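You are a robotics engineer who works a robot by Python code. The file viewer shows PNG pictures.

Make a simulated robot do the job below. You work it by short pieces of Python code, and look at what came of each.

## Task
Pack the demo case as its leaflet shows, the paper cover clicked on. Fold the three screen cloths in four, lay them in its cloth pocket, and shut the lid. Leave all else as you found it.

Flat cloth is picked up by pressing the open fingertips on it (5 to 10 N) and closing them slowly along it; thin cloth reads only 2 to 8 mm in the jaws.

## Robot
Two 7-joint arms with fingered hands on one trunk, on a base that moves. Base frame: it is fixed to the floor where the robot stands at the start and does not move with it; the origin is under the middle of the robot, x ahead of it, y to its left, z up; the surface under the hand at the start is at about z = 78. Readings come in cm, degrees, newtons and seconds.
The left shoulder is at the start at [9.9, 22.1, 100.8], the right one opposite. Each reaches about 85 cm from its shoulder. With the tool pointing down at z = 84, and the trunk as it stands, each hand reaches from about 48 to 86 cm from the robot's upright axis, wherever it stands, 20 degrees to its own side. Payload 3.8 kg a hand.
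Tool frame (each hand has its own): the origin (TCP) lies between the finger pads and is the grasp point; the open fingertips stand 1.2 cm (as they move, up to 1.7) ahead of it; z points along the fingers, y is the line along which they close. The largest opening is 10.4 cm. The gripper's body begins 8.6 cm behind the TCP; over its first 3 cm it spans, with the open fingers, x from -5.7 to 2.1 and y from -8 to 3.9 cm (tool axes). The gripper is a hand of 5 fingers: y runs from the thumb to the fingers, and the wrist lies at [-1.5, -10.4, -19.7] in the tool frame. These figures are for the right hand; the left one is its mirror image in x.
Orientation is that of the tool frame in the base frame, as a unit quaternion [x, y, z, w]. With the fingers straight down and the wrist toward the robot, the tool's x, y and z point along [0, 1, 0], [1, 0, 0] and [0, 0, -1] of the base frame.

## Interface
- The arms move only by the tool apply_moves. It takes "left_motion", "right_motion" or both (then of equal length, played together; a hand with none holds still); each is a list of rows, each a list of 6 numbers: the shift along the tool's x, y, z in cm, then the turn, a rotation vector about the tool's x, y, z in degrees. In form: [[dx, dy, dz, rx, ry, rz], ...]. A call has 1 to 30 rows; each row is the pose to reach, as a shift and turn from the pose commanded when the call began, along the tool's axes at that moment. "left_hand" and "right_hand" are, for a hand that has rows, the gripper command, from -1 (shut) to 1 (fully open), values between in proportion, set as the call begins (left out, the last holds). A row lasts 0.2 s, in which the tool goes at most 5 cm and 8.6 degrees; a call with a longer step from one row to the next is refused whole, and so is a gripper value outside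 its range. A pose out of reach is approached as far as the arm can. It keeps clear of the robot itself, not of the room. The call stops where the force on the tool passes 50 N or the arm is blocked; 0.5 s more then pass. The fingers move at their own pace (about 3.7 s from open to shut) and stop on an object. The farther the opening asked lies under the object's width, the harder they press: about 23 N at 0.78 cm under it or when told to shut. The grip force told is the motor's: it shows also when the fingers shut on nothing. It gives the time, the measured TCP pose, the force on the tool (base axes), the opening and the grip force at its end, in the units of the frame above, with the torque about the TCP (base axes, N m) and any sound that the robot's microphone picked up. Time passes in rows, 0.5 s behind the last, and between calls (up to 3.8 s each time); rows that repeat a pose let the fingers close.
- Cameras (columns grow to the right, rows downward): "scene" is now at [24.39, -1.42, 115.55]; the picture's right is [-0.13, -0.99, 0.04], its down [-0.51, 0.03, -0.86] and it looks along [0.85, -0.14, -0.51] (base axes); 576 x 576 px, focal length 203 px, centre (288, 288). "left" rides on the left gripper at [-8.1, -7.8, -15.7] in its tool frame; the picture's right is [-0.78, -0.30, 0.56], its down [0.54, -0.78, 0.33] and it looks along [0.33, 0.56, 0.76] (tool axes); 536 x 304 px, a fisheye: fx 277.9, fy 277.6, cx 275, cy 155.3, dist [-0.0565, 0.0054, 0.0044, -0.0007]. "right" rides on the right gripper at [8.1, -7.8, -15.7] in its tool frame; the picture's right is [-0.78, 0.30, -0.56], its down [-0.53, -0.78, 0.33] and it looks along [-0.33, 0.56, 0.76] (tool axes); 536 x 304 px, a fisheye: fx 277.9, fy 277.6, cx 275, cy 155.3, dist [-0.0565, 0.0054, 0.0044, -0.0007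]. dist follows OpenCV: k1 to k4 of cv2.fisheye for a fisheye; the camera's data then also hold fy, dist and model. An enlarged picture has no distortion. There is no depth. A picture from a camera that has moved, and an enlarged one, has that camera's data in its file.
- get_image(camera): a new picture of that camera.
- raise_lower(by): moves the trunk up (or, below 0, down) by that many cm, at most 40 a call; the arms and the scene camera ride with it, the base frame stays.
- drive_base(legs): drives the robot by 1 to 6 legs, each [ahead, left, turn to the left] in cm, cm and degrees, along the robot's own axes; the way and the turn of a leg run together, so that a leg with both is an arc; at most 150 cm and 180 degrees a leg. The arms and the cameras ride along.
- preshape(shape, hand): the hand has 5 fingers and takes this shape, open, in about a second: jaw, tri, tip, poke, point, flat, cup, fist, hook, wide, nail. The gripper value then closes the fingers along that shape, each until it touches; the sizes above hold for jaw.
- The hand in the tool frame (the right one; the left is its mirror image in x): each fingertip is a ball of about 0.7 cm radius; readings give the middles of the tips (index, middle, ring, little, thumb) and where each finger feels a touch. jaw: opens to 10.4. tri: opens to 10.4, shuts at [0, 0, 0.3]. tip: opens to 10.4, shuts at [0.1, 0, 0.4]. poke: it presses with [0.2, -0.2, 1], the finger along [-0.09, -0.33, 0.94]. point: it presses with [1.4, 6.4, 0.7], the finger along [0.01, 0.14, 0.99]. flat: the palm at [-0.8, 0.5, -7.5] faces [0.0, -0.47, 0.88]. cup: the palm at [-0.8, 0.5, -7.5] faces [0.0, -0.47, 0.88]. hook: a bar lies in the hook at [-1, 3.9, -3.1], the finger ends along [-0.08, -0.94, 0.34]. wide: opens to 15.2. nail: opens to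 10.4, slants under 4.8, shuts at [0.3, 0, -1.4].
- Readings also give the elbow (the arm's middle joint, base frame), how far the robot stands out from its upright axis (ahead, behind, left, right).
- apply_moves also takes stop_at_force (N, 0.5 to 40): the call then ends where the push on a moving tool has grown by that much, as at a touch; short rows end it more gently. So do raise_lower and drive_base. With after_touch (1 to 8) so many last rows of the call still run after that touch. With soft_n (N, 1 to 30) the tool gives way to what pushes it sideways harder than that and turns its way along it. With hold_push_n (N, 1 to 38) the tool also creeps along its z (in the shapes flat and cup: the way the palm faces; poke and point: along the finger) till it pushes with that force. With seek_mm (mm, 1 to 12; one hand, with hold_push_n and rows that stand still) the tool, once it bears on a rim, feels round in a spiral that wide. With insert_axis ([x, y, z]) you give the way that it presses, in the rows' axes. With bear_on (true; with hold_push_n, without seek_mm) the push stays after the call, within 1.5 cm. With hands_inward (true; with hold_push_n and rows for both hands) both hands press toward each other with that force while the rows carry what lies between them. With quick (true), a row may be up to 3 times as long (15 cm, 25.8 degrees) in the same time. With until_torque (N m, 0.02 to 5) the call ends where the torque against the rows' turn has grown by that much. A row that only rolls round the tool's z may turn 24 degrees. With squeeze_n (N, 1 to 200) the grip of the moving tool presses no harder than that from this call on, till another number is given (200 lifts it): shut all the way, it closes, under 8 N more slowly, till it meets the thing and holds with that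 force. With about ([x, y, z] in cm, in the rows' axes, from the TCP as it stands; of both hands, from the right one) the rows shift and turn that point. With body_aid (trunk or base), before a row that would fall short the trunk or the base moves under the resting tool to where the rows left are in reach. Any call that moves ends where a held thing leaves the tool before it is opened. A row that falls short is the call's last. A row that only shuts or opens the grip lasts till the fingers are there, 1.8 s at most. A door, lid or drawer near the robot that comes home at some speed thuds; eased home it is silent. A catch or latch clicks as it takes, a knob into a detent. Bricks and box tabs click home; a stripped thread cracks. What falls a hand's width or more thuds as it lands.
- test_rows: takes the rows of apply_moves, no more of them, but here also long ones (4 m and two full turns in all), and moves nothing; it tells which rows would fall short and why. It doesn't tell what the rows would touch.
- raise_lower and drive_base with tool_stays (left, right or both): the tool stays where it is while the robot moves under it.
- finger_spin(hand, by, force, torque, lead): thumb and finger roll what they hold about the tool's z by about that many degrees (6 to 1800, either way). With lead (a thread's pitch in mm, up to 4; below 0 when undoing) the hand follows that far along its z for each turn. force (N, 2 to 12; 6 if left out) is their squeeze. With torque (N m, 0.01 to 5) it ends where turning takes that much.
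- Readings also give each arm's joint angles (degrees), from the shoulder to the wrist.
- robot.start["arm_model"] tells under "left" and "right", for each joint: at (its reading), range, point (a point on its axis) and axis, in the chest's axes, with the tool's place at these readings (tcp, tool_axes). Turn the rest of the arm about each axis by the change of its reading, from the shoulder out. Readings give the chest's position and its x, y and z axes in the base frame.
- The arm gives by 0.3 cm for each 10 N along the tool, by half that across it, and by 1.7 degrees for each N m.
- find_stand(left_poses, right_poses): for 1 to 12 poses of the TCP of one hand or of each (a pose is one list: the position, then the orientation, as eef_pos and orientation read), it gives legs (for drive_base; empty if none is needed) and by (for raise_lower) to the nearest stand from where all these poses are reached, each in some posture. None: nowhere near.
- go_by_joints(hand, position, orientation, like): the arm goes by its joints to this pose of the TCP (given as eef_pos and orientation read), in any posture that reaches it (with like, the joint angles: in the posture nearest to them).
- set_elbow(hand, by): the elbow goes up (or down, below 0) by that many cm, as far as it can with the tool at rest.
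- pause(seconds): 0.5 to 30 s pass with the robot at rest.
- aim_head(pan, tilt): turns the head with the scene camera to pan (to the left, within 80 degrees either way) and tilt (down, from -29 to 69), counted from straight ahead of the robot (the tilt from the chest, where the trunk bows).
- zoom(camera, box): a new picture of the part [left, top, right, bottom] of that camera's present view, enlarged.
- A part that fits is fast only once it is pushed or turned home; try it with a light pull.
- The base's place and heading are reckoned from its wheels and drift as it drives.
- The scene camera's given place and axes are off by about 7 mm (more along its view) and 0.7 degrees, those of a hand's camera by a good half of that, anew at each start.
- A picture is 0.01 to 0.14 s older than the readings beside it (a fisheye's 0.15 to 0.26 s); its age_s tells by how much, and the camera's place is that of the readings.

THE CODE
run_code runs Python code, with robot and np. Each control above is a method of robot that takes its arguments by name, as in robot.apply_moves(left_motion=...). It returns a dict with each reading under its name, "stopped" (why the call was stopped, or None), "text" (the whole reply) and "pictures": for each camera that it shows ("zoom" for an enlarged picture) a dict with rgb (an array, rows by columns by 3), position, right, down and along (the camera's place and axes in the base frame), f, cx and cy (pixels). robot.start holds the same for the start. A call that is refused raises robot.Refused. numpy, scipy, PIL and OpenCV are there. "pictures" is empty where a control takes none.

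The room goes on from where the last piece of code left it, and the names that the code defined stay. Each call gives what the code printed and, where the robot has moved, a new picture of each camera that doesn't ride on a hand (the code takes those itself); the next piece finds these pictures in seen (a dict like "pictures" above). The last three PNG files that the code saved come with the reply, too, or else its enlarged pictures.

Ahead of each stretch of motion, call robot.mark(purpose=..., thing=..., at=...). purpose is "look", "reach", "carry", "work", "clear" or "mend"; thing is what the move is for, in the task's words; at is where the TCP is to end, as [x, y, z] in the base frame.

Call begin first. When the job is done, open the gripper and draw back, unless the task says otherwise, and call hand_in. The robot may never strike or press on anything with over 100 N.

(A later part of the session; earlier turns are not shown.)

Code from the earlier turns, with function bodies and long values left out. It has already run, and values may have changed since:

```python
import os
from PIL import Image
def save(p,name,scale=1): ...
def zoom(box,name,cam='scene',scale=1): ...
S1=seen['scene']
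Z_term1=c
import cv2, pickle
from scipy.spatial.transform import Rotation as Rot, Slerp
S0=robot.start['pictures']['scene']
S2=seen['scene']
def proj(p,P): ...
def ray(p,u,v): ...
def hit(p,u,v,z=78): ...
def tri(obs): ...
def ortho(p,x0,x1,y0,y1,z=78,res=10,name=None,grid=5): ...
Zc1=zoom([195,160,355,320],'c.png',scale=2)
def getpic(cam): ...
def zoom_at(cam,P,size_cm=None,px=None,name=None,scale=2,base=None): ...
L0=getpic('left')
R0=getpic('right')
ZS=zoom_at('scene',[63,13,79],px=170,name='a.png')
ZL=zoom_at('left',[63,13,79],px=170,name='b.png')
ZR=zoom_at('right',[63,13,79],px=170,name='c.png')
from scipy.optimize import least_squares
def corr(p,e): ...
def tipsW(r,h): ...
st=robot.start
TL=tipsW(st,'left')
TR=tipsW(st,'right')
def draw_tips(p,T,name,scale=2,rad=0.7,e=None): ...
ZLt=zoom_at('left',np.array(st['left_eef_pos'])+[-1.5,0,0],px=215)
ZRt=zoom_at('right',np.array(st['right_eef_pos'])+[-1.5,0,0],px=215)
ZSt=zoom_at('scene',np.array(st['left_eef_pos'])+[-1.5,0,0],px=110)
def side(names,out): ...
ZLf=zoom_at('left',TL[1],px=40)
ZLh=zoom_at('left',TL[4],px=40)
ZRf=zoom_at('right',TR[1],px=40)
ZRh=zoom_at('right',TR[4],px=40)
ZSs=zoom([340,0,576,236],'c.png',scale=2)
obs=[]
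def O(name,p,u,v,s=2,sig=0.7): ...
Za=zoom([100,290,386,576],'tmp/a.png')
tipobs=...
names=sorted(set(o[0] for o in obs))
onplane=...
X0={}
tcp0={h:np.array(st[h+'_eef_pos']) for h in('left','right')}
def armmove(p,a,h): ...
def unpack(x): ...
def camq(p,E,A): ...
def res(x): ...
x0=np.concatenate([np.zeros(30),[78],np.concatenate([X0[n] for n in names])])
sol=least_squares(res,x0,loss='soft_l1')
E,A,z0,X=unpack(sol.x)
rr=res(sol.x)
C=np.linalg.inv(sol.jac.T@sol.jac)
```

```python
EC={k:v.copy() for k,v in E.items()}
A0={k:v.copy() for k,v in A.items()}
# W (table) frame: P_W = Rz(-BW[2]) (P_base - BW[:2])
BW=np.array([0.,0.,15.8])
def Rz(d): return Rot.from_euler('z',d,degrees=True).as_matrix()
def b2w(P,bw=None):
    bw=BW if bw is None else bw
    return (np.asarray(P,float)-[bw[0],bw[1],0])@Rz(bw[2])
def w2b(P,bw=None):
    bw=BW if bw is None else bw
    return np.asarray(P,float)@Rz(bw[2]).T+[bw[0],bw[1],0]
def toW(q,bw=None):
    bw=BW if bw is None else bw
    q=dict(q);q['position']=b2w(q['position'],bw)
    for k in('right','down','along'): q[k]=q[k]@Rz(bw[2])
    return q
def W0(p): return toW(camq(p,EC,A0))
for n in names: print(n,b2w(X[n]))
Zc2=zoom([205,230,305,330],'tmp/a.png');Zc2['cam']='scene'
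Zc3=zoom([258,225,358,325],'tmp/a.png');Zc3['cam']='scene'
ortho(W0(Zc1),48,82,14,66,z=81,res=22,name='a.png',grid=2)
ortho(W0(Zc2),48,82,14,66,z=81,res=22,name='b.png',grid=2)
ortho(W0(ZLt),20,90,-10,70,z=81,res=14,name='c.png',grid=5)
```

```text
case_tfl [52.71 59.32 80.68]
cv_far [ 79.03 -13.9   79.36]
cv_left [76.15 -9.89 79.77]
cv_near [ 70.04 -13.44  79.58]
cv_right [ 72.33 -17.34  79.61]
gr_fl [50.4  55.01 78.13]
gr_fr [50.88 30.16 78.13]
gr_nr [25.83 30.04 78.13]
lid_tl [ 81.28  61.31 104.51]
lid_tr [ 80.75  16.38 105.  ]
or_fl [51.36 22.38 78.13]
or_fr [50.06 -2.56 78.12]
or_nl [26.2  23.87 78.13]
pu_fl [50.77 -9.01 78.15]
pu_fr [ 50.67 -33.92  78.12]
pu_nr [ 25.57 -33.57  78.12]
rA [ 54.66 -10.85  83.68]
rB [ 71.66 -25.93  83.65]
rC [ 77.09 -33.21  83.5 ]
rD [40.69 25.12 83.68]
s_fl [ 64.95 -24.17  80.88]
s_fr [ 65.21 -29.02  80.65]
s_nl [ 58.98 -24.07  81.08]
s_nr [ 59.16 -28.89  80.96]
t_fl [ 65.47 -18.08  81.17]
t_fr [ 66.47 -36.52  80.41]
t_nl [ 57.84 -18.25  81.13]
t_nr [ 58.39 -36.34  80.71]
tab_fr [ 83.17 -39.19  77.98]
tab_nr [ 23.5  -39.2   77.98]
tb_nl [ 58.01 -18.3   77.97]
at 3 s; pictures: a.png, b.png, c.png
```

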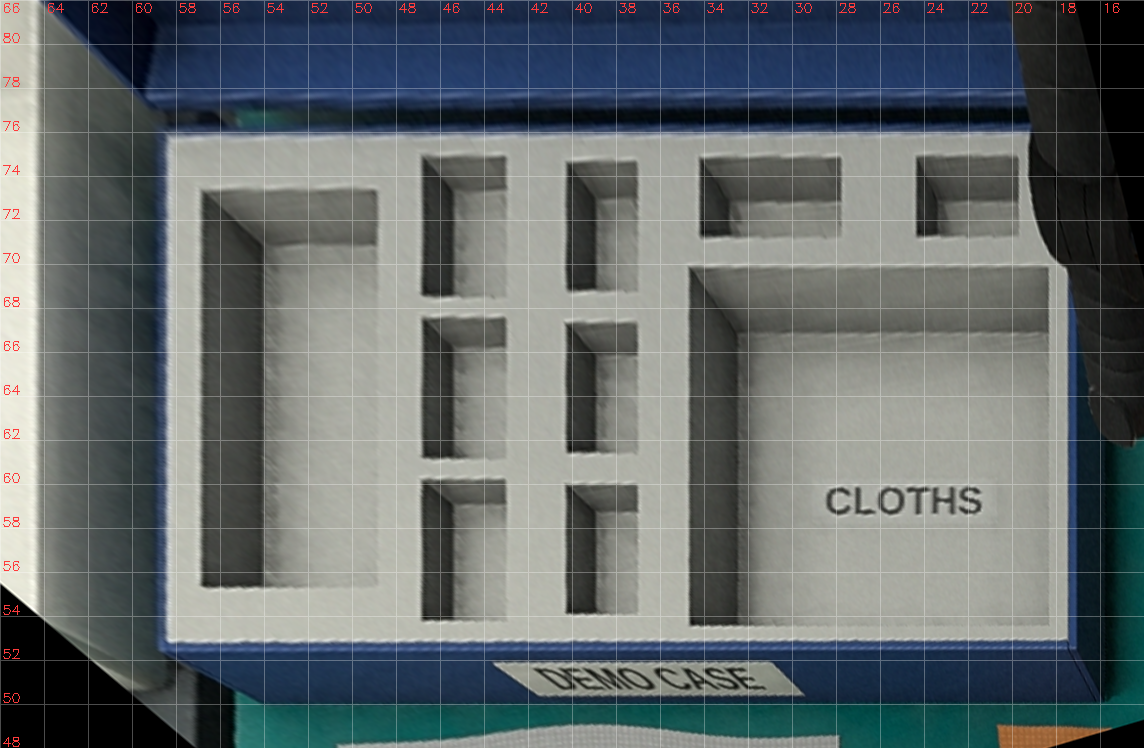

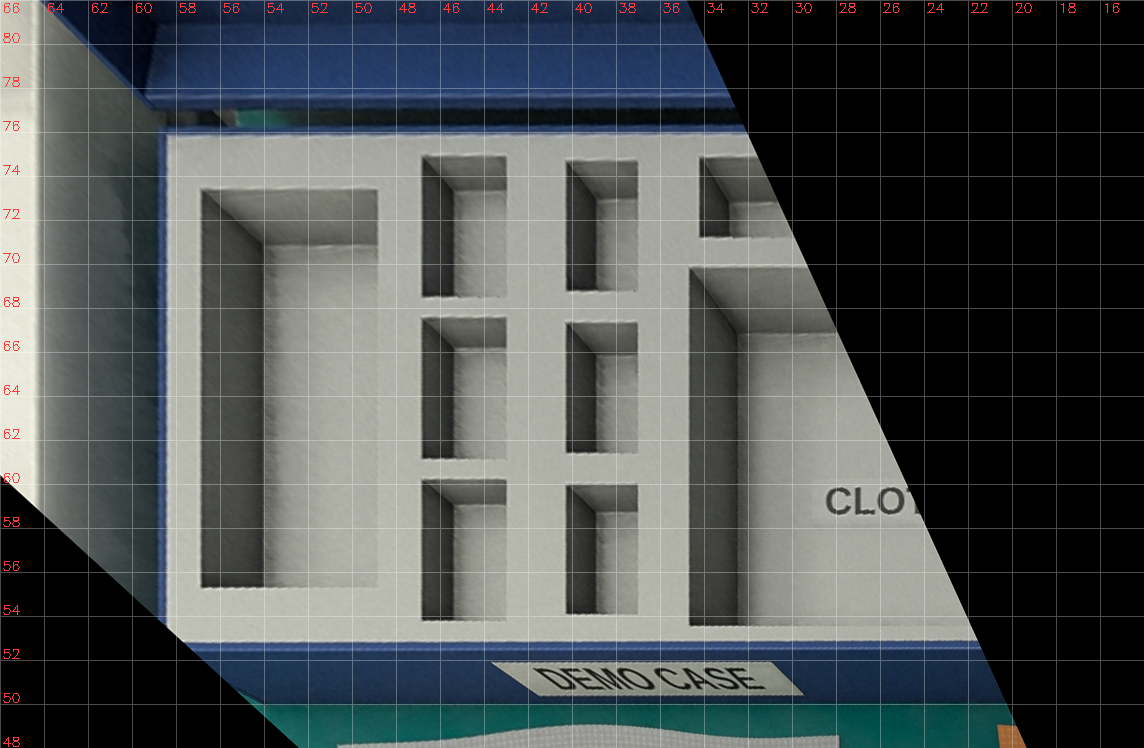

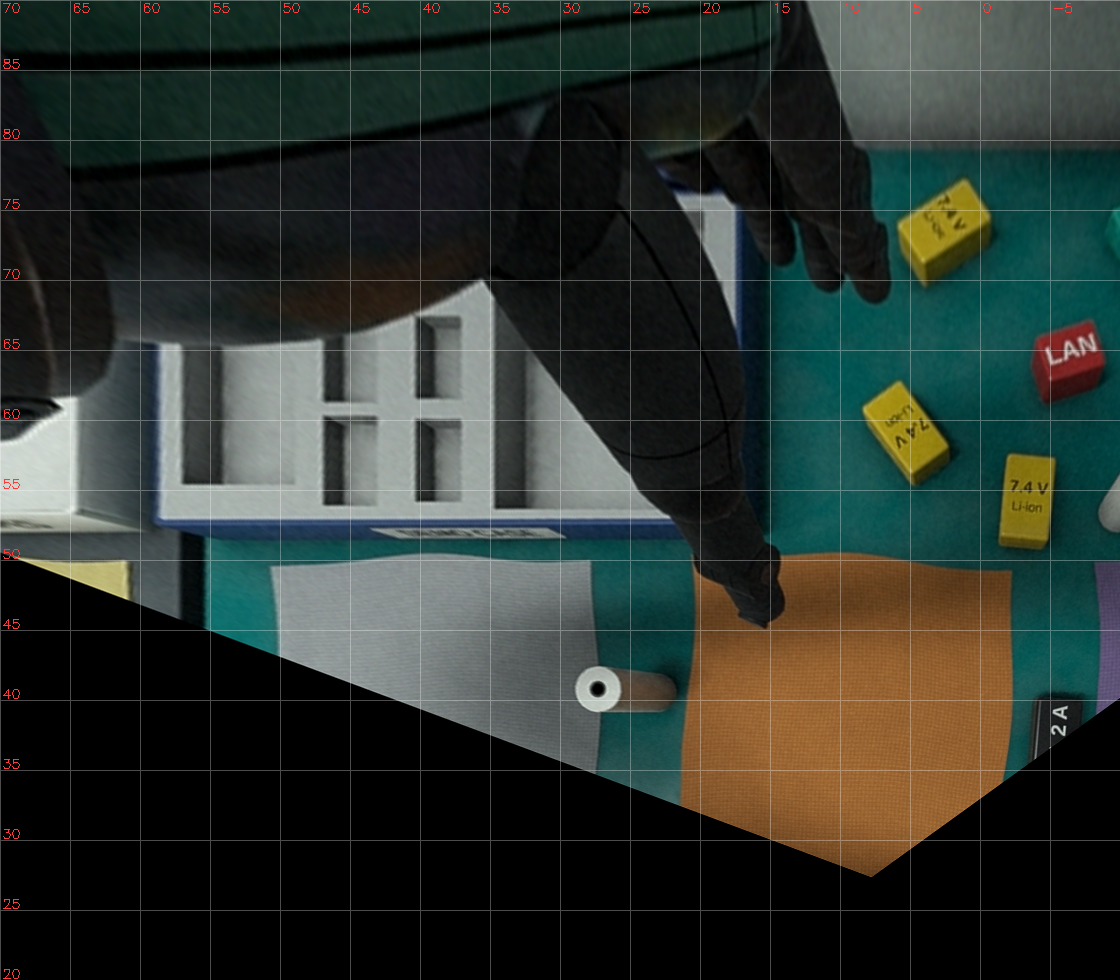

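```python
from scipy.ndimage import map_coordinates, gaussian_filter
def box_edges(T,dims,cam_pos,n=9,inset=0.12,rad=0.0,skip_bottom=False):
    """T 4x4 pose of box centre; returns local points & tangents on visible edges"""
    h=np.array(dims)/2; c=T[:3,:3].T@(cam_pos-T[:3,3]); out=[]
    for ax in range(3):
        a,b=[i for i in range(3) if i!=ax]
        for sa in(-1,1):
            for sb in(-1,1):
                va=sa*c[a]>h[a]; vb=sb*c[b]>h[b]
                if not(va or vb): continue
                if skip_bottom and ax!=2 and sb==-1: continue
                m=max(3,int(n*min(1,dims[ax]/3)))
                for t in np.linspace(-1+2*inset,1-2*inset,m):
                    s=np.zeros(3);s[ax]=t;s[a]=sa;s[b]=sb
                    out.append((s,ax,va and vb))
    return out
def box_pts(T,dims,ed,cam_pos,rad=0):
    h=np.array(dims)/2; S=np.array([e[0] for e in ed]); AX=np.eye(3)[[e[1] for e in ed]]
    P=S*h
    if rad>0:
        core=S*(h-rad*(1-AX)); c=T[:3,:3].T@(cam_pos-T[:3,3]); v=c-core
        nrm=np.cross(v,AX); nrm/=np.linalg.norm(nrm,axis=1)[:,None]
        outw=S*(1-AX)/np.sqrt(2); nrm*=np.sign((nrm*outw).sum(1))[:,None]
        cre=np.array([e[2] for e in ed])[:,None]
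        P=core+rad*np.where(cre,outw,nrm)
    return P@T[:3,:3].T+T[:3,3], AX@T[:3,:3].T
def cyl_pts(c,ax,r,L,cam_pos,n=14):
    ax=ax/np.linalg.norm(ax); v=cam_pos-c; vp=v-ax*(v@ax); D=np.linalg.norm(vp); e1=vp/D; e2=np.cross(ax,e1)
    P=[];Tn=[]; th0=np.arccos(r/D)
    for s in(-1,1):
        for t in np.linspace(-.4,.4,7):
            P.append(c+ax*L*t+r*(np.cos(th0)*e1+s*np.sin(th0)*e2));Tn.append(ax)
    sg=1 if v@ax>0 else -1
    for th in np.linspace(0,2*np.pi,n,endpoint=False):
        P.append(c+sg*ax*L/2+r*(np.cos(th)*e1+np.sin(th)*e2));Tn.append(-np.sin(th)*e1+np.cos(th)*e2)
    for th in np.linspace(-1.1,1.1,7):
        P.append(c-sg*ax*L/2+r*(np.cos(th)*e1+np.sin(th)*e2));Tn.append(-np.sin(th)*e1+np.cos(th)*e2)
    return np.array(P),np.array(Tn)
def prep(p):
    if '_g' not in p: p['_g']=np.stack([gaussian_filter(np.sqrt(p['rgb'][...,i]/255.),0.8) for i in range(3)],-1)
    return p['_g']
def search(p,q,P,Tn,rng_cm,thr=0.008):
    g=prep(p);H,W=g.shape[:2]
    uv=proj(q,P);t=proj(q,P+0.01*Tn)-uv;t/=np.linalg.norm(t,axis=1)[:,None];nr=np.stack([-t[:,1],t[:,0]],1)
    sc=np.linalg.norm(proj(q,P+0.01*np.cross(Tn,(P-q['position'])/np.linalg.norm(P-q['position'],axis=1)[:,None]))-uv,axis=1)/0.01
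    out=np.full((len(P),2),np.nan);w=np.zeros(len(P))
    for i in range(len(P)):
        if not np.isfinite(uv[i]).all(): continue
        R=max(2.0,rng_cm*sc[i])
        if not(R+3<uv[i,0]<W-R-3 and R+3<uv[i,1]<H-R-3): continue
        s=np.arange(-R,R+.01,.25); k=np.arange(-2,2.1,1.)
        pts=uv[i]+s[:,None,None]*nr[i]+k[None,:,None]*t[i]-0.5
        val=np.stack([map_coordinates(g[...,c],[pts[...,1],pts[...,0]],order=1).mean(1) for c in range(3)],-1)
        gr=np.linalg.norm(val[4:]-val[:-4],axis=1);ss=s[2:-2]
        j=np.argmax(gr*np.exp(-.5*(ss/(R*.9))**2))
        if j==0 or j==len(gr)-1 or gr[j]<thr: continue
        lo=max(0,j-5);hi=min(len(gr),j+6);ww=np.clip(gr[lo:hi]-.6*gr[j],0,None)
        out[i]=uv[i]+nr[i]*(ww@ss[lo:hi]/ww.sum());w[i]=min(1,gr[j]/0.03)
    return out,nr,w,sc
def pose(x,y,z,yaw=0,rv=None):
    T=np.eye(4);T[:3,:3]=Rz(yaw) if rv is None else Rot.from_rotvec(np.radians(rv)).as_matrix()@Rz(yaw);T[:3,3]=[x,y,z];return T
def rect_pts(u0,u1,v0,v1,z,sides='nflr',n=7):
    P=[];T=[]
    for t in np.linspace(.1,.9,n):
        if 'n' in sides: P.append([u0,v0+t*(v1-v0),z]);T.append([0,1,0])
        if 'f' in sides: P.append([u1,v0+t*(v1-v0),z]);T.append([0,1,0])
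        if 'r' in sides: P.append([u0+t*(u1-u0),v0,z]);T.append([1,0,0])
        if 'l' in sides: P.append([u0+t*(u1-u0),v1,z]);T.append([1,0,0])
    return np.array(P,float),np.array(T,float)
def overlay(p,q,items,name,scale=2,gamma=0.75):
    im=cv2.resize(p['rgb'],None,fx=scale,fy=scale,interpolation=cv2.INTER_CUBIC)
    im=np.clip(255*(im/255.)**gamma,0,255).astype(np.uint8)
    for it in items:
        P=it[0] if isinstance(it,tuple) else it; col=it[1] if isinstance(it,tuple) else (255,0,255)
        for u,v in proj(q,np.atleast_2d(P))*scale:
            if np.isfinite(u) and abs(u)<1e4 and abs(v)<1e4: cv2.circle(im,(int(u*16),int(v*16)),20,col,-1,cv2.LINE_AA,4)
    Image.fromarray(im).save(name)
ortho(W0(ZL),30,84,-40,14,z=80,res=20,name='a.png',grid=2)
ortho(W0(ZS),30,84,-40,14,z=80,res=20,name='b.png',grid=2)
```

```text
at 3 s; pictures: a.png, b.png
```

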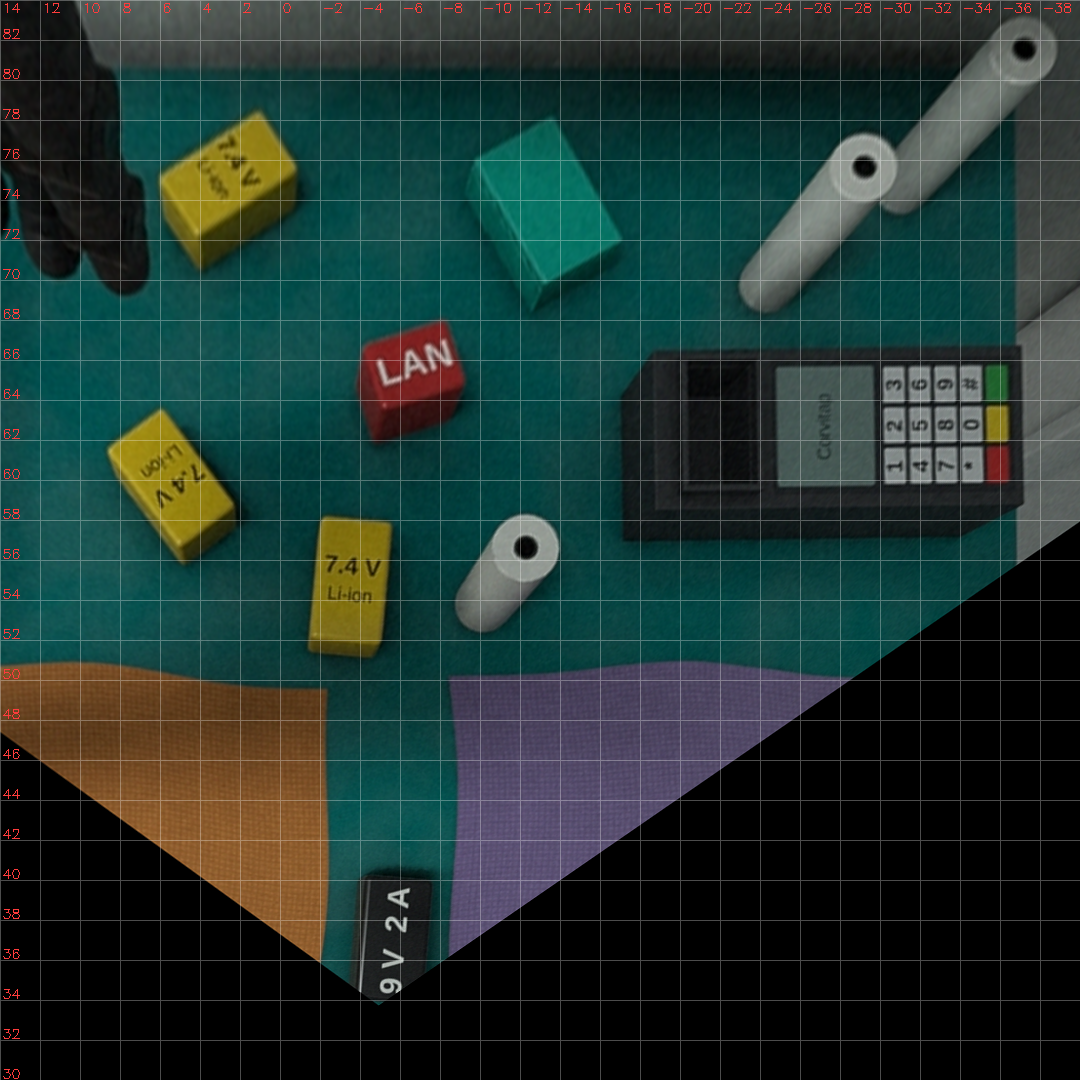

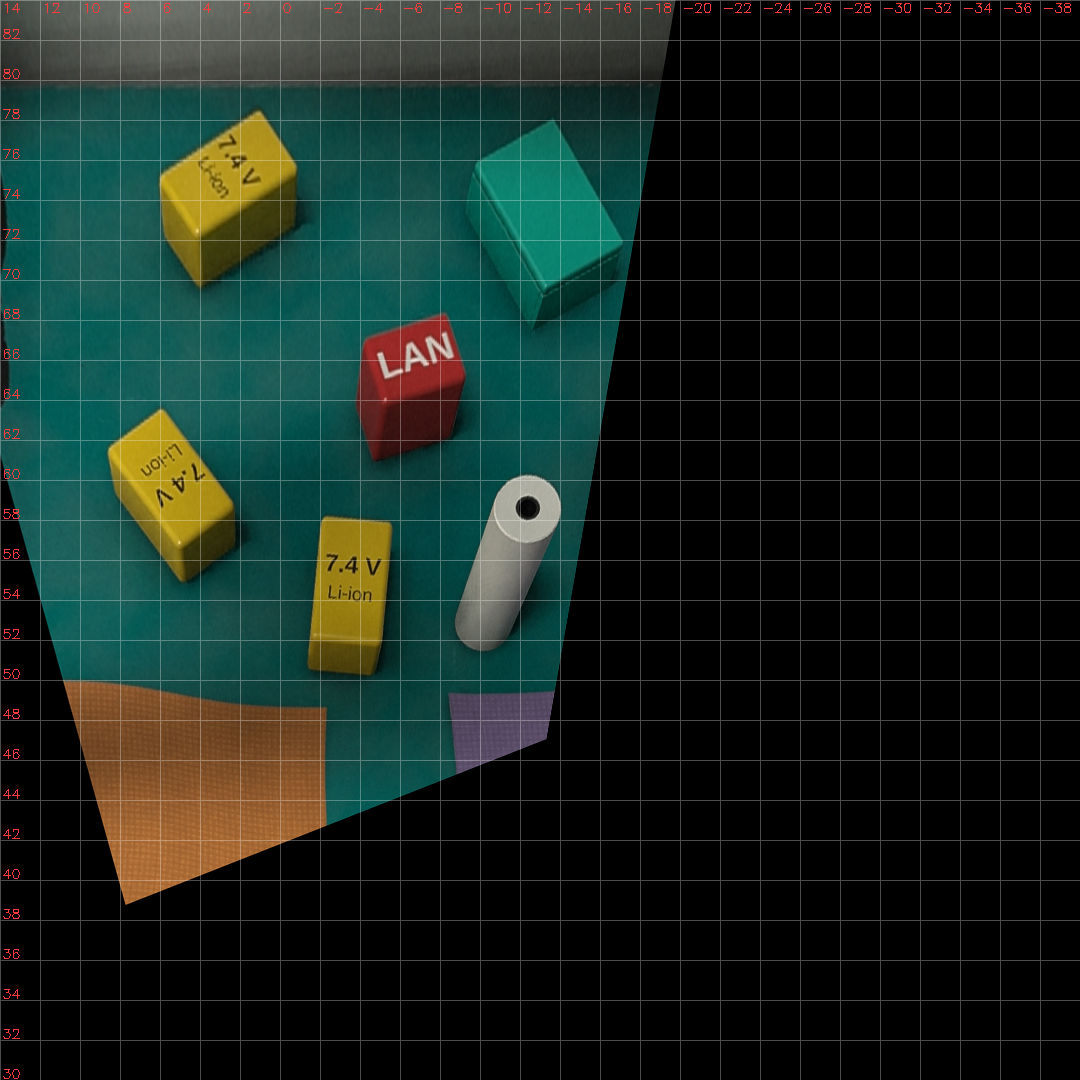

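```python
class Fit:
    def __init__(s): s.v={};s.mu={};s.sg={};s.terms=[];s.extra=[]
    def par(s,n,v,sg,mu=None):
        v=np.atleast_1d(np.array(v,float));s.v[n]=v;s.mu[n]=v.copy() if mu is None else np.array(mu,float);s.sg[n]=np.broadcast_to(np.array(sg,float),v.shape).copy()
    def add(s,p,camf,modf,label=''): s.terms.append((p,camf,modf,label))
    def run(s,rngs=(.5,.3,.15,.1),sig=.025,verbose=True):
        keys=list(s.v);sz=[len(s.v[k]) for k in keys];off=np.cumsum([0]+sz)
        un=lambda x:{k:x[off[i]:off[i+1]] for i,k in enumerate(keys)}
        x=np.concatenate([s.v[k] for k in keys]);mu=np.concatenate([s.mu[k] for k in keys]);sg=np.concatenate([s.sg[k] for k in keys])
        for rg in rngs:
            V=un(x);M=[]
            for p,cf,mf,lb in s.terms:
                q=cf(V);f=mf(V,q['position']);P,Tn=f(V,q['position'])
                m,nr,w,sc=search(p,q,P,Tn,rg);ok=w>0
                M.append((f,m[ok],nr[ok],np.sqrt(w[ok])/np.maximum(sc[ok]*max(sig,rg/6),0.4),ok,sc[ok]))
            def parts(V):
                out=[];cache={}
                for (p,cf,mf,lb),(f,m,nr,w,ok,sc) in zip(s.terms,M):
                    if id(cf) not in cache: cache[id(cf)]=cf(V)
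                    q=cache[id(cf)];P,_=f(V,q['position']);out.append(((proj(q,P[ok])-m)*nr).sum(1))
                return out
            def res(x):
                V=un(x);r=np.concatenate([d*Mi[3] for d,Mi in zip(parts(V),M)]) if M else np.zeros(0)
                r=np.sign(r)*np.sqrt(4*np.log1p(r*r/4))
                return np.concatenate([r*.6,(x-mu)/sg]+[np.ravel(e(V)) for e in s.extra])
            so=least_squares(res,x,max_nfev=12,x_scale=np.minimum(sg,1));x=so.x
        s.v=un(x);s.sd=un(np.sqrt(np.abs(np.diag(np.linalg.pinv(so.jac.T@so.jac)))))
        s.stats=[(t[3],int(Mi[4].sum()),len(Mi[4]),round(float(np.median(np.abs(d/Mi[5]))),3) if len(d) else None) for t,Mi,d in zip(s.terms,M,parts(s.v))]
        if verbose:
            for k in keys: print(k,s.v[k],'+-',s.sd[k])
        return s.v
    def show(s,p,name,scale=2):
        its=[];q=None
        for pp,cf,mf,lb in s.terms:
            if pp is p: q=cf(s.v);its.append(mf(s.v,q['position'])(s.v,q['position'])[0])
        overlay(p,q,its,name,scale)
def m_box(Tf,df,rad=0,skip_bottom=False,filt=None,n=9):
    def mf(V,c):
        ed=box_edges(Tf(V),df(V),c,skip_bottom=skip_bottom,n=n)
        if filt: ed=[e for e in ed if filt(e)]
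        return lambda V,c: box_pts(Tf(V),df(V),ed,c,rad)
    return mf
def m_fn(f): return lambda V,c: f
ZT=78.0
F=Fit()
F.par('Es',EC['scene'],[.5,.5,.8,.5,.5,.5],mu=np.zeros(6));F.par('El',EC['left'],[.25,.25,.4,.3,.3,.3],mu=np.zeros(6));F.par('Er',EC['right'],[.25,.25,.4,.3,.3,.3],mu=np.zeros(6))
F.par('Al',A0['left'],[.25,.25,.25,.3,.3,.3],mu=np.zeros(6));F.par('Ar',A0['right'],[.25,.25,.25,.3,.3,.3],mu=np.zeros(6));F.par('z0',78,.5)
EA=lambda V:({'scene':V['Es'],'left':V['El'],'right':V['Er']},{'left':V['Al'],'right':V['Ar']})
_cf={}
def cf0(p):
    if id(p) not in _cf: _cf[id(p)]=lambda V:toW(camq(p,*EA(V)))
    return _cf[id(p)]
objs={'B1':([55.1,-3.5,-3],'dB',.2),'B2':([60.3,5.5,35],'dB',.2),'B3':([75.4,2.5,-57],'dB',.2),'LAN':([65.4,-6.6,-74],'dL',.2),'PSU':([37.3,-5.5,-3],'dP',.2),'COV':([74.5,-13.7,31],'dC',.05),'TER':([62.0,-27.1,90.5],'dT',0)}
F.par('dB',[6,3.5,2],.5);F.par('dL',[4.3,3.3,2.5],.5);F.par('dP',[6.1,3.3,2.3],.5);F.par('dC',[7,4.6,1.6],.5);F.par('dT',[17.7,7.7,3],.5);F.par('dR',[1.45,5.7],.3)
bases={'scene':S2,'left':L0,'right':R0};OZ={}
for n,(v,dn,rad) in objs.items():
    F.par(n,v,[2,2,10])
    mf=m_box(lambda V,n=n,dn=dn:pose(V[n][0],V[n][1],V['z0'][0]+V[dn][2]/2,V[n][2]),lambda V,dn=dn:V[dn],rad)
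    for cam in bases:
        Pb=w2b([v[0],v[1],79]);uv=proj(bases[cam],Pb);H,W_=bases[cam]['rgb'].shape[:2]
        if not(10<uv[0]<W_-10 and 5<uv[1]<H-10): continue
        p=zoom_at(cam,Pb,px=96 if cam=='scene' else (45 if n!='TER' else 90),base=bases[cam]);OZ[n,cam]=p
        F.add(p,cf0(p),mf,n+cam)
    if n in('TER','COV'): F.add(Z_term1,cf0(Z_term1),mf,n+'S1')
for n in ['rA','rB','rC','rD']:
    F.par(n,b2w(X[n])[:2],2)
    mf=m_fn(lambda V,c,n=n:cyl_pts(np.array([V[n][0],V[n][1],V['z0'][0]+V['dR'][1]/2]),np.array([0,0,1.]),V['dR'][0],V['dR'][1],c))
    for cam in bases:
        Pb=X[n]-[0,0,3];uv=proj(bases[cam],Pb);H,W_=bases[cam]['rgb'].shape[:2]
        if not(10<uv[0]<W_-10 and 5<uv[1]<H-10): continue
        p=zoom_at(cam,Pb,px=96 if cam=='scene' else 45,base=bases[cam]);OZ[n,cam]=p
        F.add(p,cf0(p),mf,n+cam)
    if n!='rD': F.add(Z_term1,cf0(Z_term1),mf,n+'S1')
F.add(ZLt,cf0(ZLt),m_fn(lambda V,c:cyl_pts(np.array([V['rD'][0],V['rD'][1],V['z0'][0]+V['dR'][1]/2]),np.array([0,0,1.]),V['dR'][0],V['dR'][1],c)),'rDl')
def tipres(V):
    E_,A_=EA(V);r=[]
    for p,T,u,v,h,s in tipobs:
        a=A_[h];Tw=tcp0[h]+Rot.from_rotvec(np.radians(a[3:])).apply(T-tcp0[h])+a[:3]
        r+=list((proj(camq(p,E_,A_),Tw)-[u,v])/s)
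    return np.array(r)
F.extra.append(tipres)
import time;t=time.time()
V=F.run(rngs=(.5,.25,.12));print(time.time()-t);print(F.stats)
F.show(Z_term1,'a.png')
```

```text
Es [ 0.16  0.29  1.35  0.02 -0.55 -0.31] +- [0.13 0.12 0.05 0.04 0.07 0.03]
El [-0.06  0.27  0.49  0.08  0.01  0.11] +- [0.07 0.08 0.07 0.19 0.19 0.18]
Er [ 0.14  0.06 -0.05  0.    0.15  0.03] +- [0.08 0.08 0.11 0.2  0.19 0.19]
Al [ 0.16  0.05  0.05 -0.21 -0.15  0.  ] +- [0.12 0.15 0.13 0.2  0.19 0.17]
Ar [ 0.1   0.25 -0.13 -0.03  0.11  0.37] +- [0.11 0.12 0.13 0.2  0.2  0.19]
z0 [77.83] +- [0.19]
dB [6.24 3.64 2.  ] +- [0.03 0.02 0.01]
dL [4.42 3.51 2.56] +- [0.02 0.02 0.02]
dP [6.05 3.4  2.71] +- [0.03 0.02 0.03]
dC [7.31 4.6  1.62] +- [0.03 0.02 0.01]
dT [17.99  7.77  2.93] +- [0.07 0.03 0.02]
dR [1.51 5.62] +- [0.01 0.02]
B1 [54.94 -3.51 -5.65] +- [0.17 0.13 0.11]
B2 [60.05  5.55 36.4 ] +- [0.19 0.14 0.13]
B3 [ 75.23   2.69 -56.07] +- [0.25 0.15 0.18]
LAN [ 65.26  -6.5  -72.24] +- [0.21 0.13 0.19]
PSU [36.99 -5.57 -5.52] +- [0.1  0.12 0.11]
COV [ 74.32 -13.53  29.74] +- [0.24 0.14 0.12]
TER [ 61.95 -27.13  91.03] +- [0.19 0.15 0.08]
rA [ 54.64 -10.79] +- [0.16 0.12]
rB [ 71.6  -25.87] +- [0.23 0.15]
rC [ 76.84 -32.97] +- [0.25 0.17]
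rD [40.49 25.19] +- [0.13 0.19]
23.943087816238403
[('B1scene', 72, 72, 0.029), ('B1left', 66, 72, 0.019), ('B1right', 58, 72, 0.015), ('B2scene', 72, 72, 0.035), ('B2left', 71, 72, 0.02), ('B2right', 71, 72, 0.027), ('B3scene', 72, 72, 0.032), ('B3left', 72, 72, 0.031), ('B3right', 71, 72, 0.034), ('LANscene', 74, 75, 0.045), ('LANleft', 74, 75, 0.022), ('LANright', 59, 59, 0.008), ('PSUscene', 74, 78, 0.017), ('PSUleft', 51, 61, 0.029), ('PSUright', 50, 61, 0.029), ('COVscene', 66, 66, 0.008), ('COVleft', 66, 66, 0.018), ('COVright', 63, 66, 0.011), ('COVS1', 65, 66, 0.007), ('TERleft', 78, 78, 0.011), ('TERright', 78, 78, 0.012), ('TERS1', 78, 78, 0.011), ('rAscene', 35, 35, 0.007), ('rAleft', 35, 35, 0.009), ('rAright', 35, 35, 0.008), ('rAS1', 28, 35, 0.014), ('rBright', 35, 35, 0.009), ('rBS1', 35, 35, 0.01), ('rCright', 35, 35, 0.007), ('rCS1', 35, 35, 0.008), ('rDscene', 35, 35, 0.008), ('rDl', 35, 35, 0.026)]
at 3 s; pictures: a.png
```

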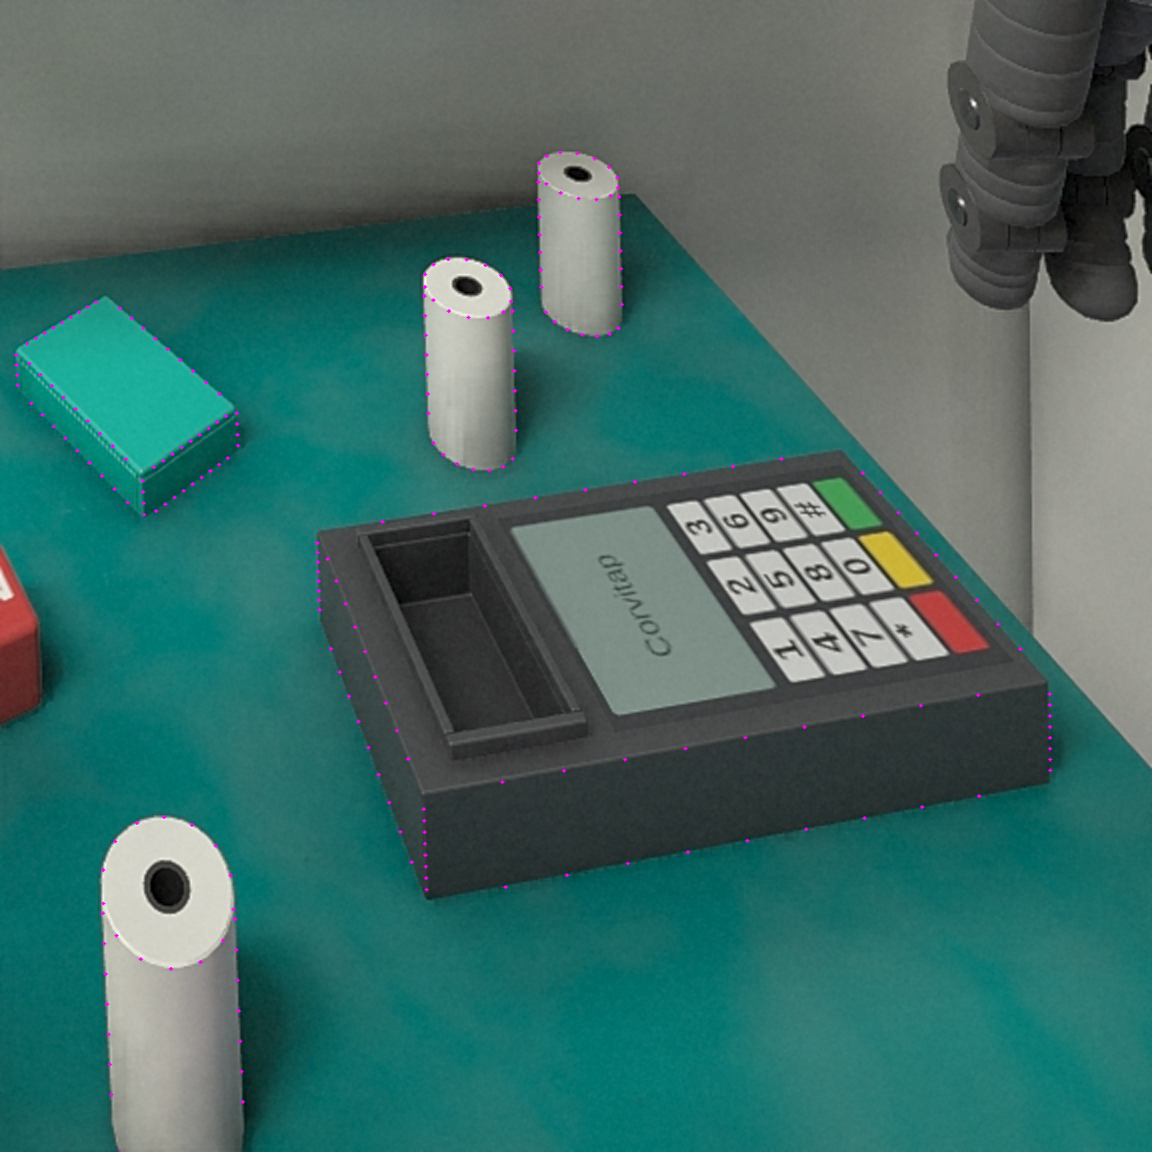

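```python
V0={k:v.copy() for k,v in V.items()}
EC,A0=EA(V0)
# case model, coordinates in W
pk={'T':[55.3,73.4,48.85,56.85,1.9],'b1':[53.8,60.2,43,46.85,1.2],'b2':[61.15,67.6,43,46.85,1.2],'b3':[68.5,74.9,43,46.85,1.2],
    'r1':[54.1,60,37,40.3,1.3],'r2':[61.4,67.35,37,40.3,1.3],'r3':[68.8,74.7,37,40.3,1.3],'P':[71.25,74.9,27.8,34.2,1.5],'L':[71.25,74.9,19.7,24.3,1.5],'C':[53.6,69.9,18.3,34.7,2.2]}
def sc_top(z): # where do the z=81 measures land for another height
    return z
q=W0(Zc1)
print('front right corner top',hit(q,917/2,1050/2,81),'bottom',hit(q,928/2,1120/2,77.83), 'front left bottom',hit(q,79/2,939/2,77.83))
for z in (80.6,80.8,81,81.2): print(z,hit(q,917/2,1050/2,z),hit(q,50/2,891/2,z))
ortho(W0(Z_term1),55,69,-38,-16,z=81.25,res=50,name='a.png',grid=1)
p=OZ['TER','left']; save(p,'b.png',2)
Zw=zoom_at('right',w2b([62,-21.3,81]),px=40,base=R0); Zw2=zoom_at('left',w2b([62,-21.3,81]),px=40,base=L0)
for p,n in((Zw,'tmp/1.png'),(Zw2,'tmp/2.png')): Image.fromarray(np.clip(255*(p['rgb']/255.)**.5,0,255).astype(np.uint8)).save(n)
side(['tmp/1.png','tmp/2.png'],'c.png')
```

```text
front right corner top [52.53 17.13 81.  ] bottom [52.49 17.15 77.83] front left bottom [52.32 59.13 77.83]
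80.6 [52.9  17.32 80.6 ] [52.42 59.3  80.6 ]
80.8 [52.71 17.23 80.8 ] [52.24 58.95 80.8 ]
81 [52.53 17.13 81.  ] [52.06 58.59 81.  ]
81.2 [52.34 17.03 81.2 ] [51.88 58.24 81.2 ]
at 3 s; pictures: 1.png, 2.png, c.png
```

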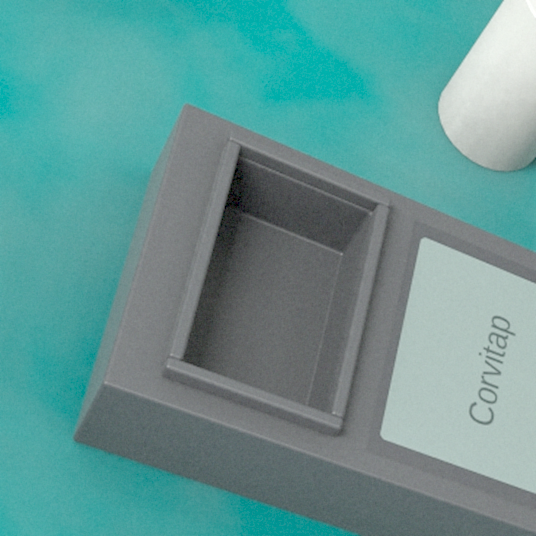

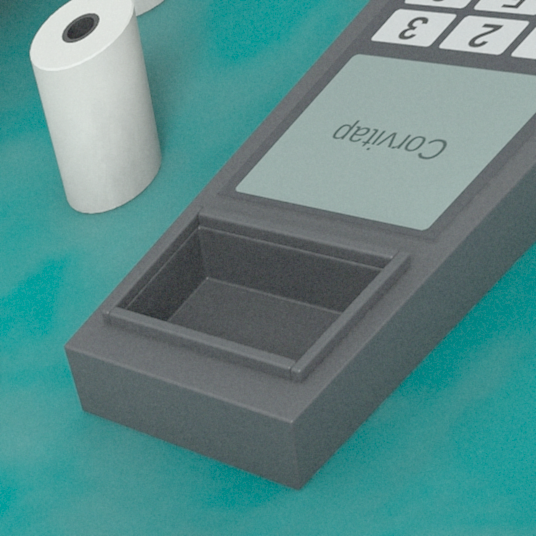

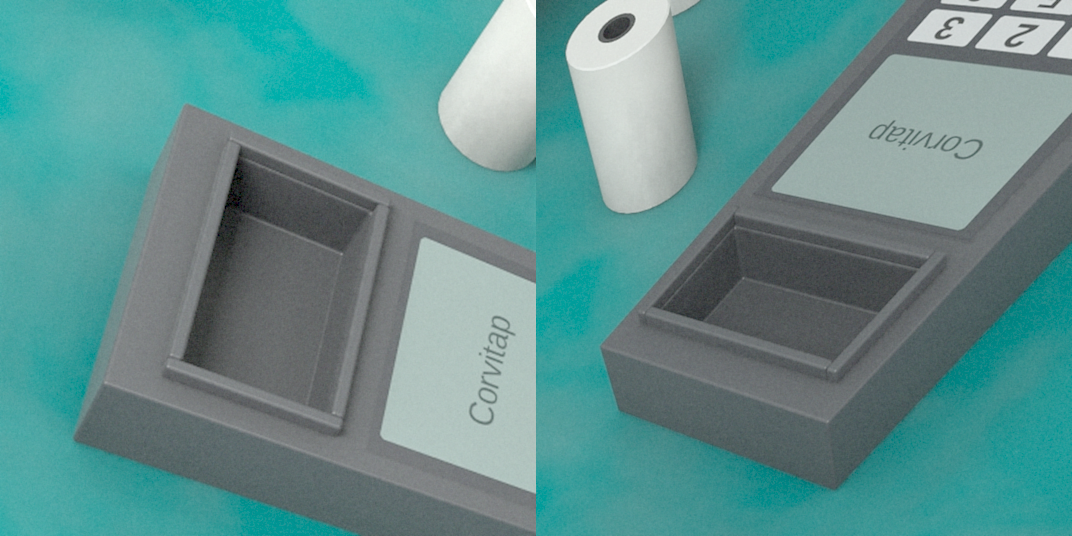

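```python
a,b,c=W0(Zw),W0(Zw2),W0(Z_term1)
Tt=pose(V0['TER'][0],V0['TER'][1],V0['z0'][0],V0['TER'][2]);Ti=np.linalg.inv(Tt)
def loc(P): return Ti[:3,:3]@P+Ti[:3,3]
for n,oo in {'out far-top':[(a,231,138),(b,103,312),(c,358/2,535/2)],'out near-top':[(a,165,368),(b,299,371),(c,450/2,743/2)],'out near-scr':[(a,343,427),(b,409,253),(c,585/2,719/2)],'out far-scr':[(a,389,205),(b,200,213),(c,474/2,519/2)],
  'in far-scr':[(a,377,208),(b,201,221)],'floor far-scr':[(a,342,254),(b,207,277),(c,469/2,594/2)],'in near-top':[(a,182,361),(b,294,363),(c,457/2,733/2)]}.items():
    P,e=tri(oo);print(n,loc(P),np.round(e,2))
G=Fit()
G.par('zc',80.9,.3);G.par('yaw',0,1);G.par('Al',A0['left'],[.03,.03,.03,.03,.03,.03])
for k,v in pk.items(): G.par(k,np.array(v[:4])-[.15,.15,0,0],1);G.par('d'+k,v[4],.5)
G.par('foam',[52.75,75.85,17.45,58.5],1);G.par('shell',[52.45,76.2,17.15,58.9],1)
CC=np.array([64.3,38,0])
def cw(V,P,T): R=Rz(V['yaw'][0]);return (P-CC)@R.T+CC,T@R.T
def m_pock(k,sides='nflr',floor=True):
    def f(V,c):
        P,T=rect_pts(*V[k],V['zc'][0],sides)
        if floor:
            u0,u1,v0,v1=V[k];z=V['zc'][0]-V['d'+k][0];um=u0+.55*(u1-u0);vm=v0+.55*(v1-v0)
            P2,T2=rect_pts(um,u1,vm,v1,z,'fl',4);P=np.vstack([P,P2]);T=np.vstack([T,T2])
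        return cw(V,P,T)
    return m_fn(f)
ZLc=zoom_at('left',w2b([59,44,81]),px=90,base=L0)
for p in (Zc2,Zc3,Zc1):
    cf=(lambda V,q=W0(p):q)
    for k in pk: G.add(p,cf,m_pock(k),k)
    G.add(p,cf,m_fn(lambda V,c:cw(V,*rect_pts(*V['foam'],V['zc'][0],'nfl',15))),'foam')
    G.add(p,cf,m_fn(lambda V,c:cw(V,*rect_pts(*V['foam'][:1],64,*V['foam'][2:],V['zc'][0],'r',9))),'foamr')
    G.add(p,cf,m_fn(lambda V,c:cw(V,*rect_pts(*V['shell'],V0['z0'][0],'n',15))),'shell')
cfl=lambda V:toW(camq(ZLc,EC,{'left':V['Al']}))
for k in('b1','r1'): G.add(ZLc,cfl,m_pock(k,floor=False),k+'L')
G.add(ZLc,cfl,m_fn(lambda V,c:cw(V,*rect_pts(V['foam'][0],62,30,V['foam'][3],V['zc'][0],'nl',15))),'foamL')
VC=G.run(rngs=(.3,.15,.08),verbose=False)
for k in pk: v=VC[k];print(k,v,'size',round(v[1]-v[0],2),round(v[3]-v[2],2),'c',round((v[1]+v[0])/2,2),round((v[3]+v[2])/2,2),'depth',VC['d'+k])
print(VC['zc'],VC['yaw'],VC['foam'],VC['shell'],VC['Al']);print(G.stats)
G.show(Zc1,'a.png');G.show(ZLc,'b.png')
ZLs=zoom([60,0,260,120],'c.png',cam='left',scale=2);ZLs['cam']='left'
```

```text
out far-top [ 7.87 -3.27  3.27] [0.05 0.08 0.04]
out near-top [7.95 3.27 3.51] [0.04 0.03 0.02]
out near-scr [4.05 3.15 3.37] [0.03 0.02 0.04]
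out far-scr [ 4.04 -3.27  3.12] [0.03 0.04 0.02]
in far-scr [ 4.3  -3.01  3.17] [0.04 0.04]
floor far-scr [ 4.43 -2.94  1.05] [0.03 0.03 0.04]
in near-top [7.6  2.82 3.25] [0.04 0.04 0.05]
T [55.25 73.36 49.08 57.11] size 18.11 8.03 c 64.3 53.1 depth [1.75]
b1 [53.73 60.17 43.22 47.08] size 6.44 3.86 c 56.95 45.15 depth [1.06]
b2 [61.1  67.52 43.2  47.04] size 6.42 3.84 c 64.31 45.12 depth [1.05]
b3 [68.45 74.86 43.17 47.01] size 6.4 3.84 c 71.66 45.09 depth [1.05]
r1 [54.02 59.93 37.23 40.49] size 5.91 3.27 c 56.98 38.86 depth [1.16]
r2 [61.36 67.29 37.21 40.47] size 5.93 3.26 c 64.33 38.84 depth [1.16]
r3 [68.73 74.63 37.19 40.44] size 5.91 3.25 c 71.68 38.81 depth [1.16]
P [71.16 74.81 27.91 34.36] size 3.65 6.45 c 72.99 31.13 depth [1.36]
L [71.19 74.85 19.83 24.48] size 3.66 4.65 c 73.02 22.16 depth [1.38]
C [53.47 69.82 18.47 34.86] size 16.35 16.39 c 61.65 26.67 depth [2.28]
[80.73] [0.18] [52.78 76.23 17.62 58.72] [52.36 76.2  17.15 58.9 ] [ 0.14  0.04  0.06 -0.19 -0.15  0.01]
[('T', 36, 36, 0.013), ('b1', 36, 36, 0.009), ('b2', 36, 36, 0.014), ('b3', 36, 36, 0.012), ('r1', 36, 36, 0.008), ('r2', 36, 36, 0.012), ('r3', 36, 36, 0.01), ('P', 20, 36, 0.021), ('L', 0, 36, None), ('C', 21, 36, 0.019), ('foam', 38, 45, 0.014), ('foamr', 0, 9, None), ('shell', 14, 15, 0.012), ('T', 1, 36, 0.002), ('b1', 0, 36, None), ('b2', 11, 36, 0.008), ('b3', 36, 36, 0.012), ('r1', 18, 36, 0.008), ('r2', 36, 36, 0.011), ('r3', 36, 36, 0.011), ('P', 36, 36, 0.014), ('L', 36, 36, 0.011), ('C', 36, 36, 0.017), ('foam', 19, 45, 0.019), ('foamr', 9, 9, 0.008), ('shell', 7, 15, 0.008), ('T', 36, 36, 0.015), ('b1', 36, 36, 0.015), ('b2', 36, 36, 0.012), ('b3', 36, 36, 0.015), ('r1', 36, 36, 0.011), ('r2', 36, 36, 0.013), ('r3', 36, 36, 0.014), ('P', 36, 36, 0.014), ('L', 36, 36, 0.011), ('C',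 36, 36, 0.02), ('foam', 45, 45, 0.027), ('foamr', 9, 9, 0.008), ('shell', 15, 15, 0.015), ('b1L', 28, 28, 0.009), ('r1L', 28, 28, 0.004), ('foamL', 19, 30, 0.003)]
at 3 s; pictures: a.png, b.png, c.png
```

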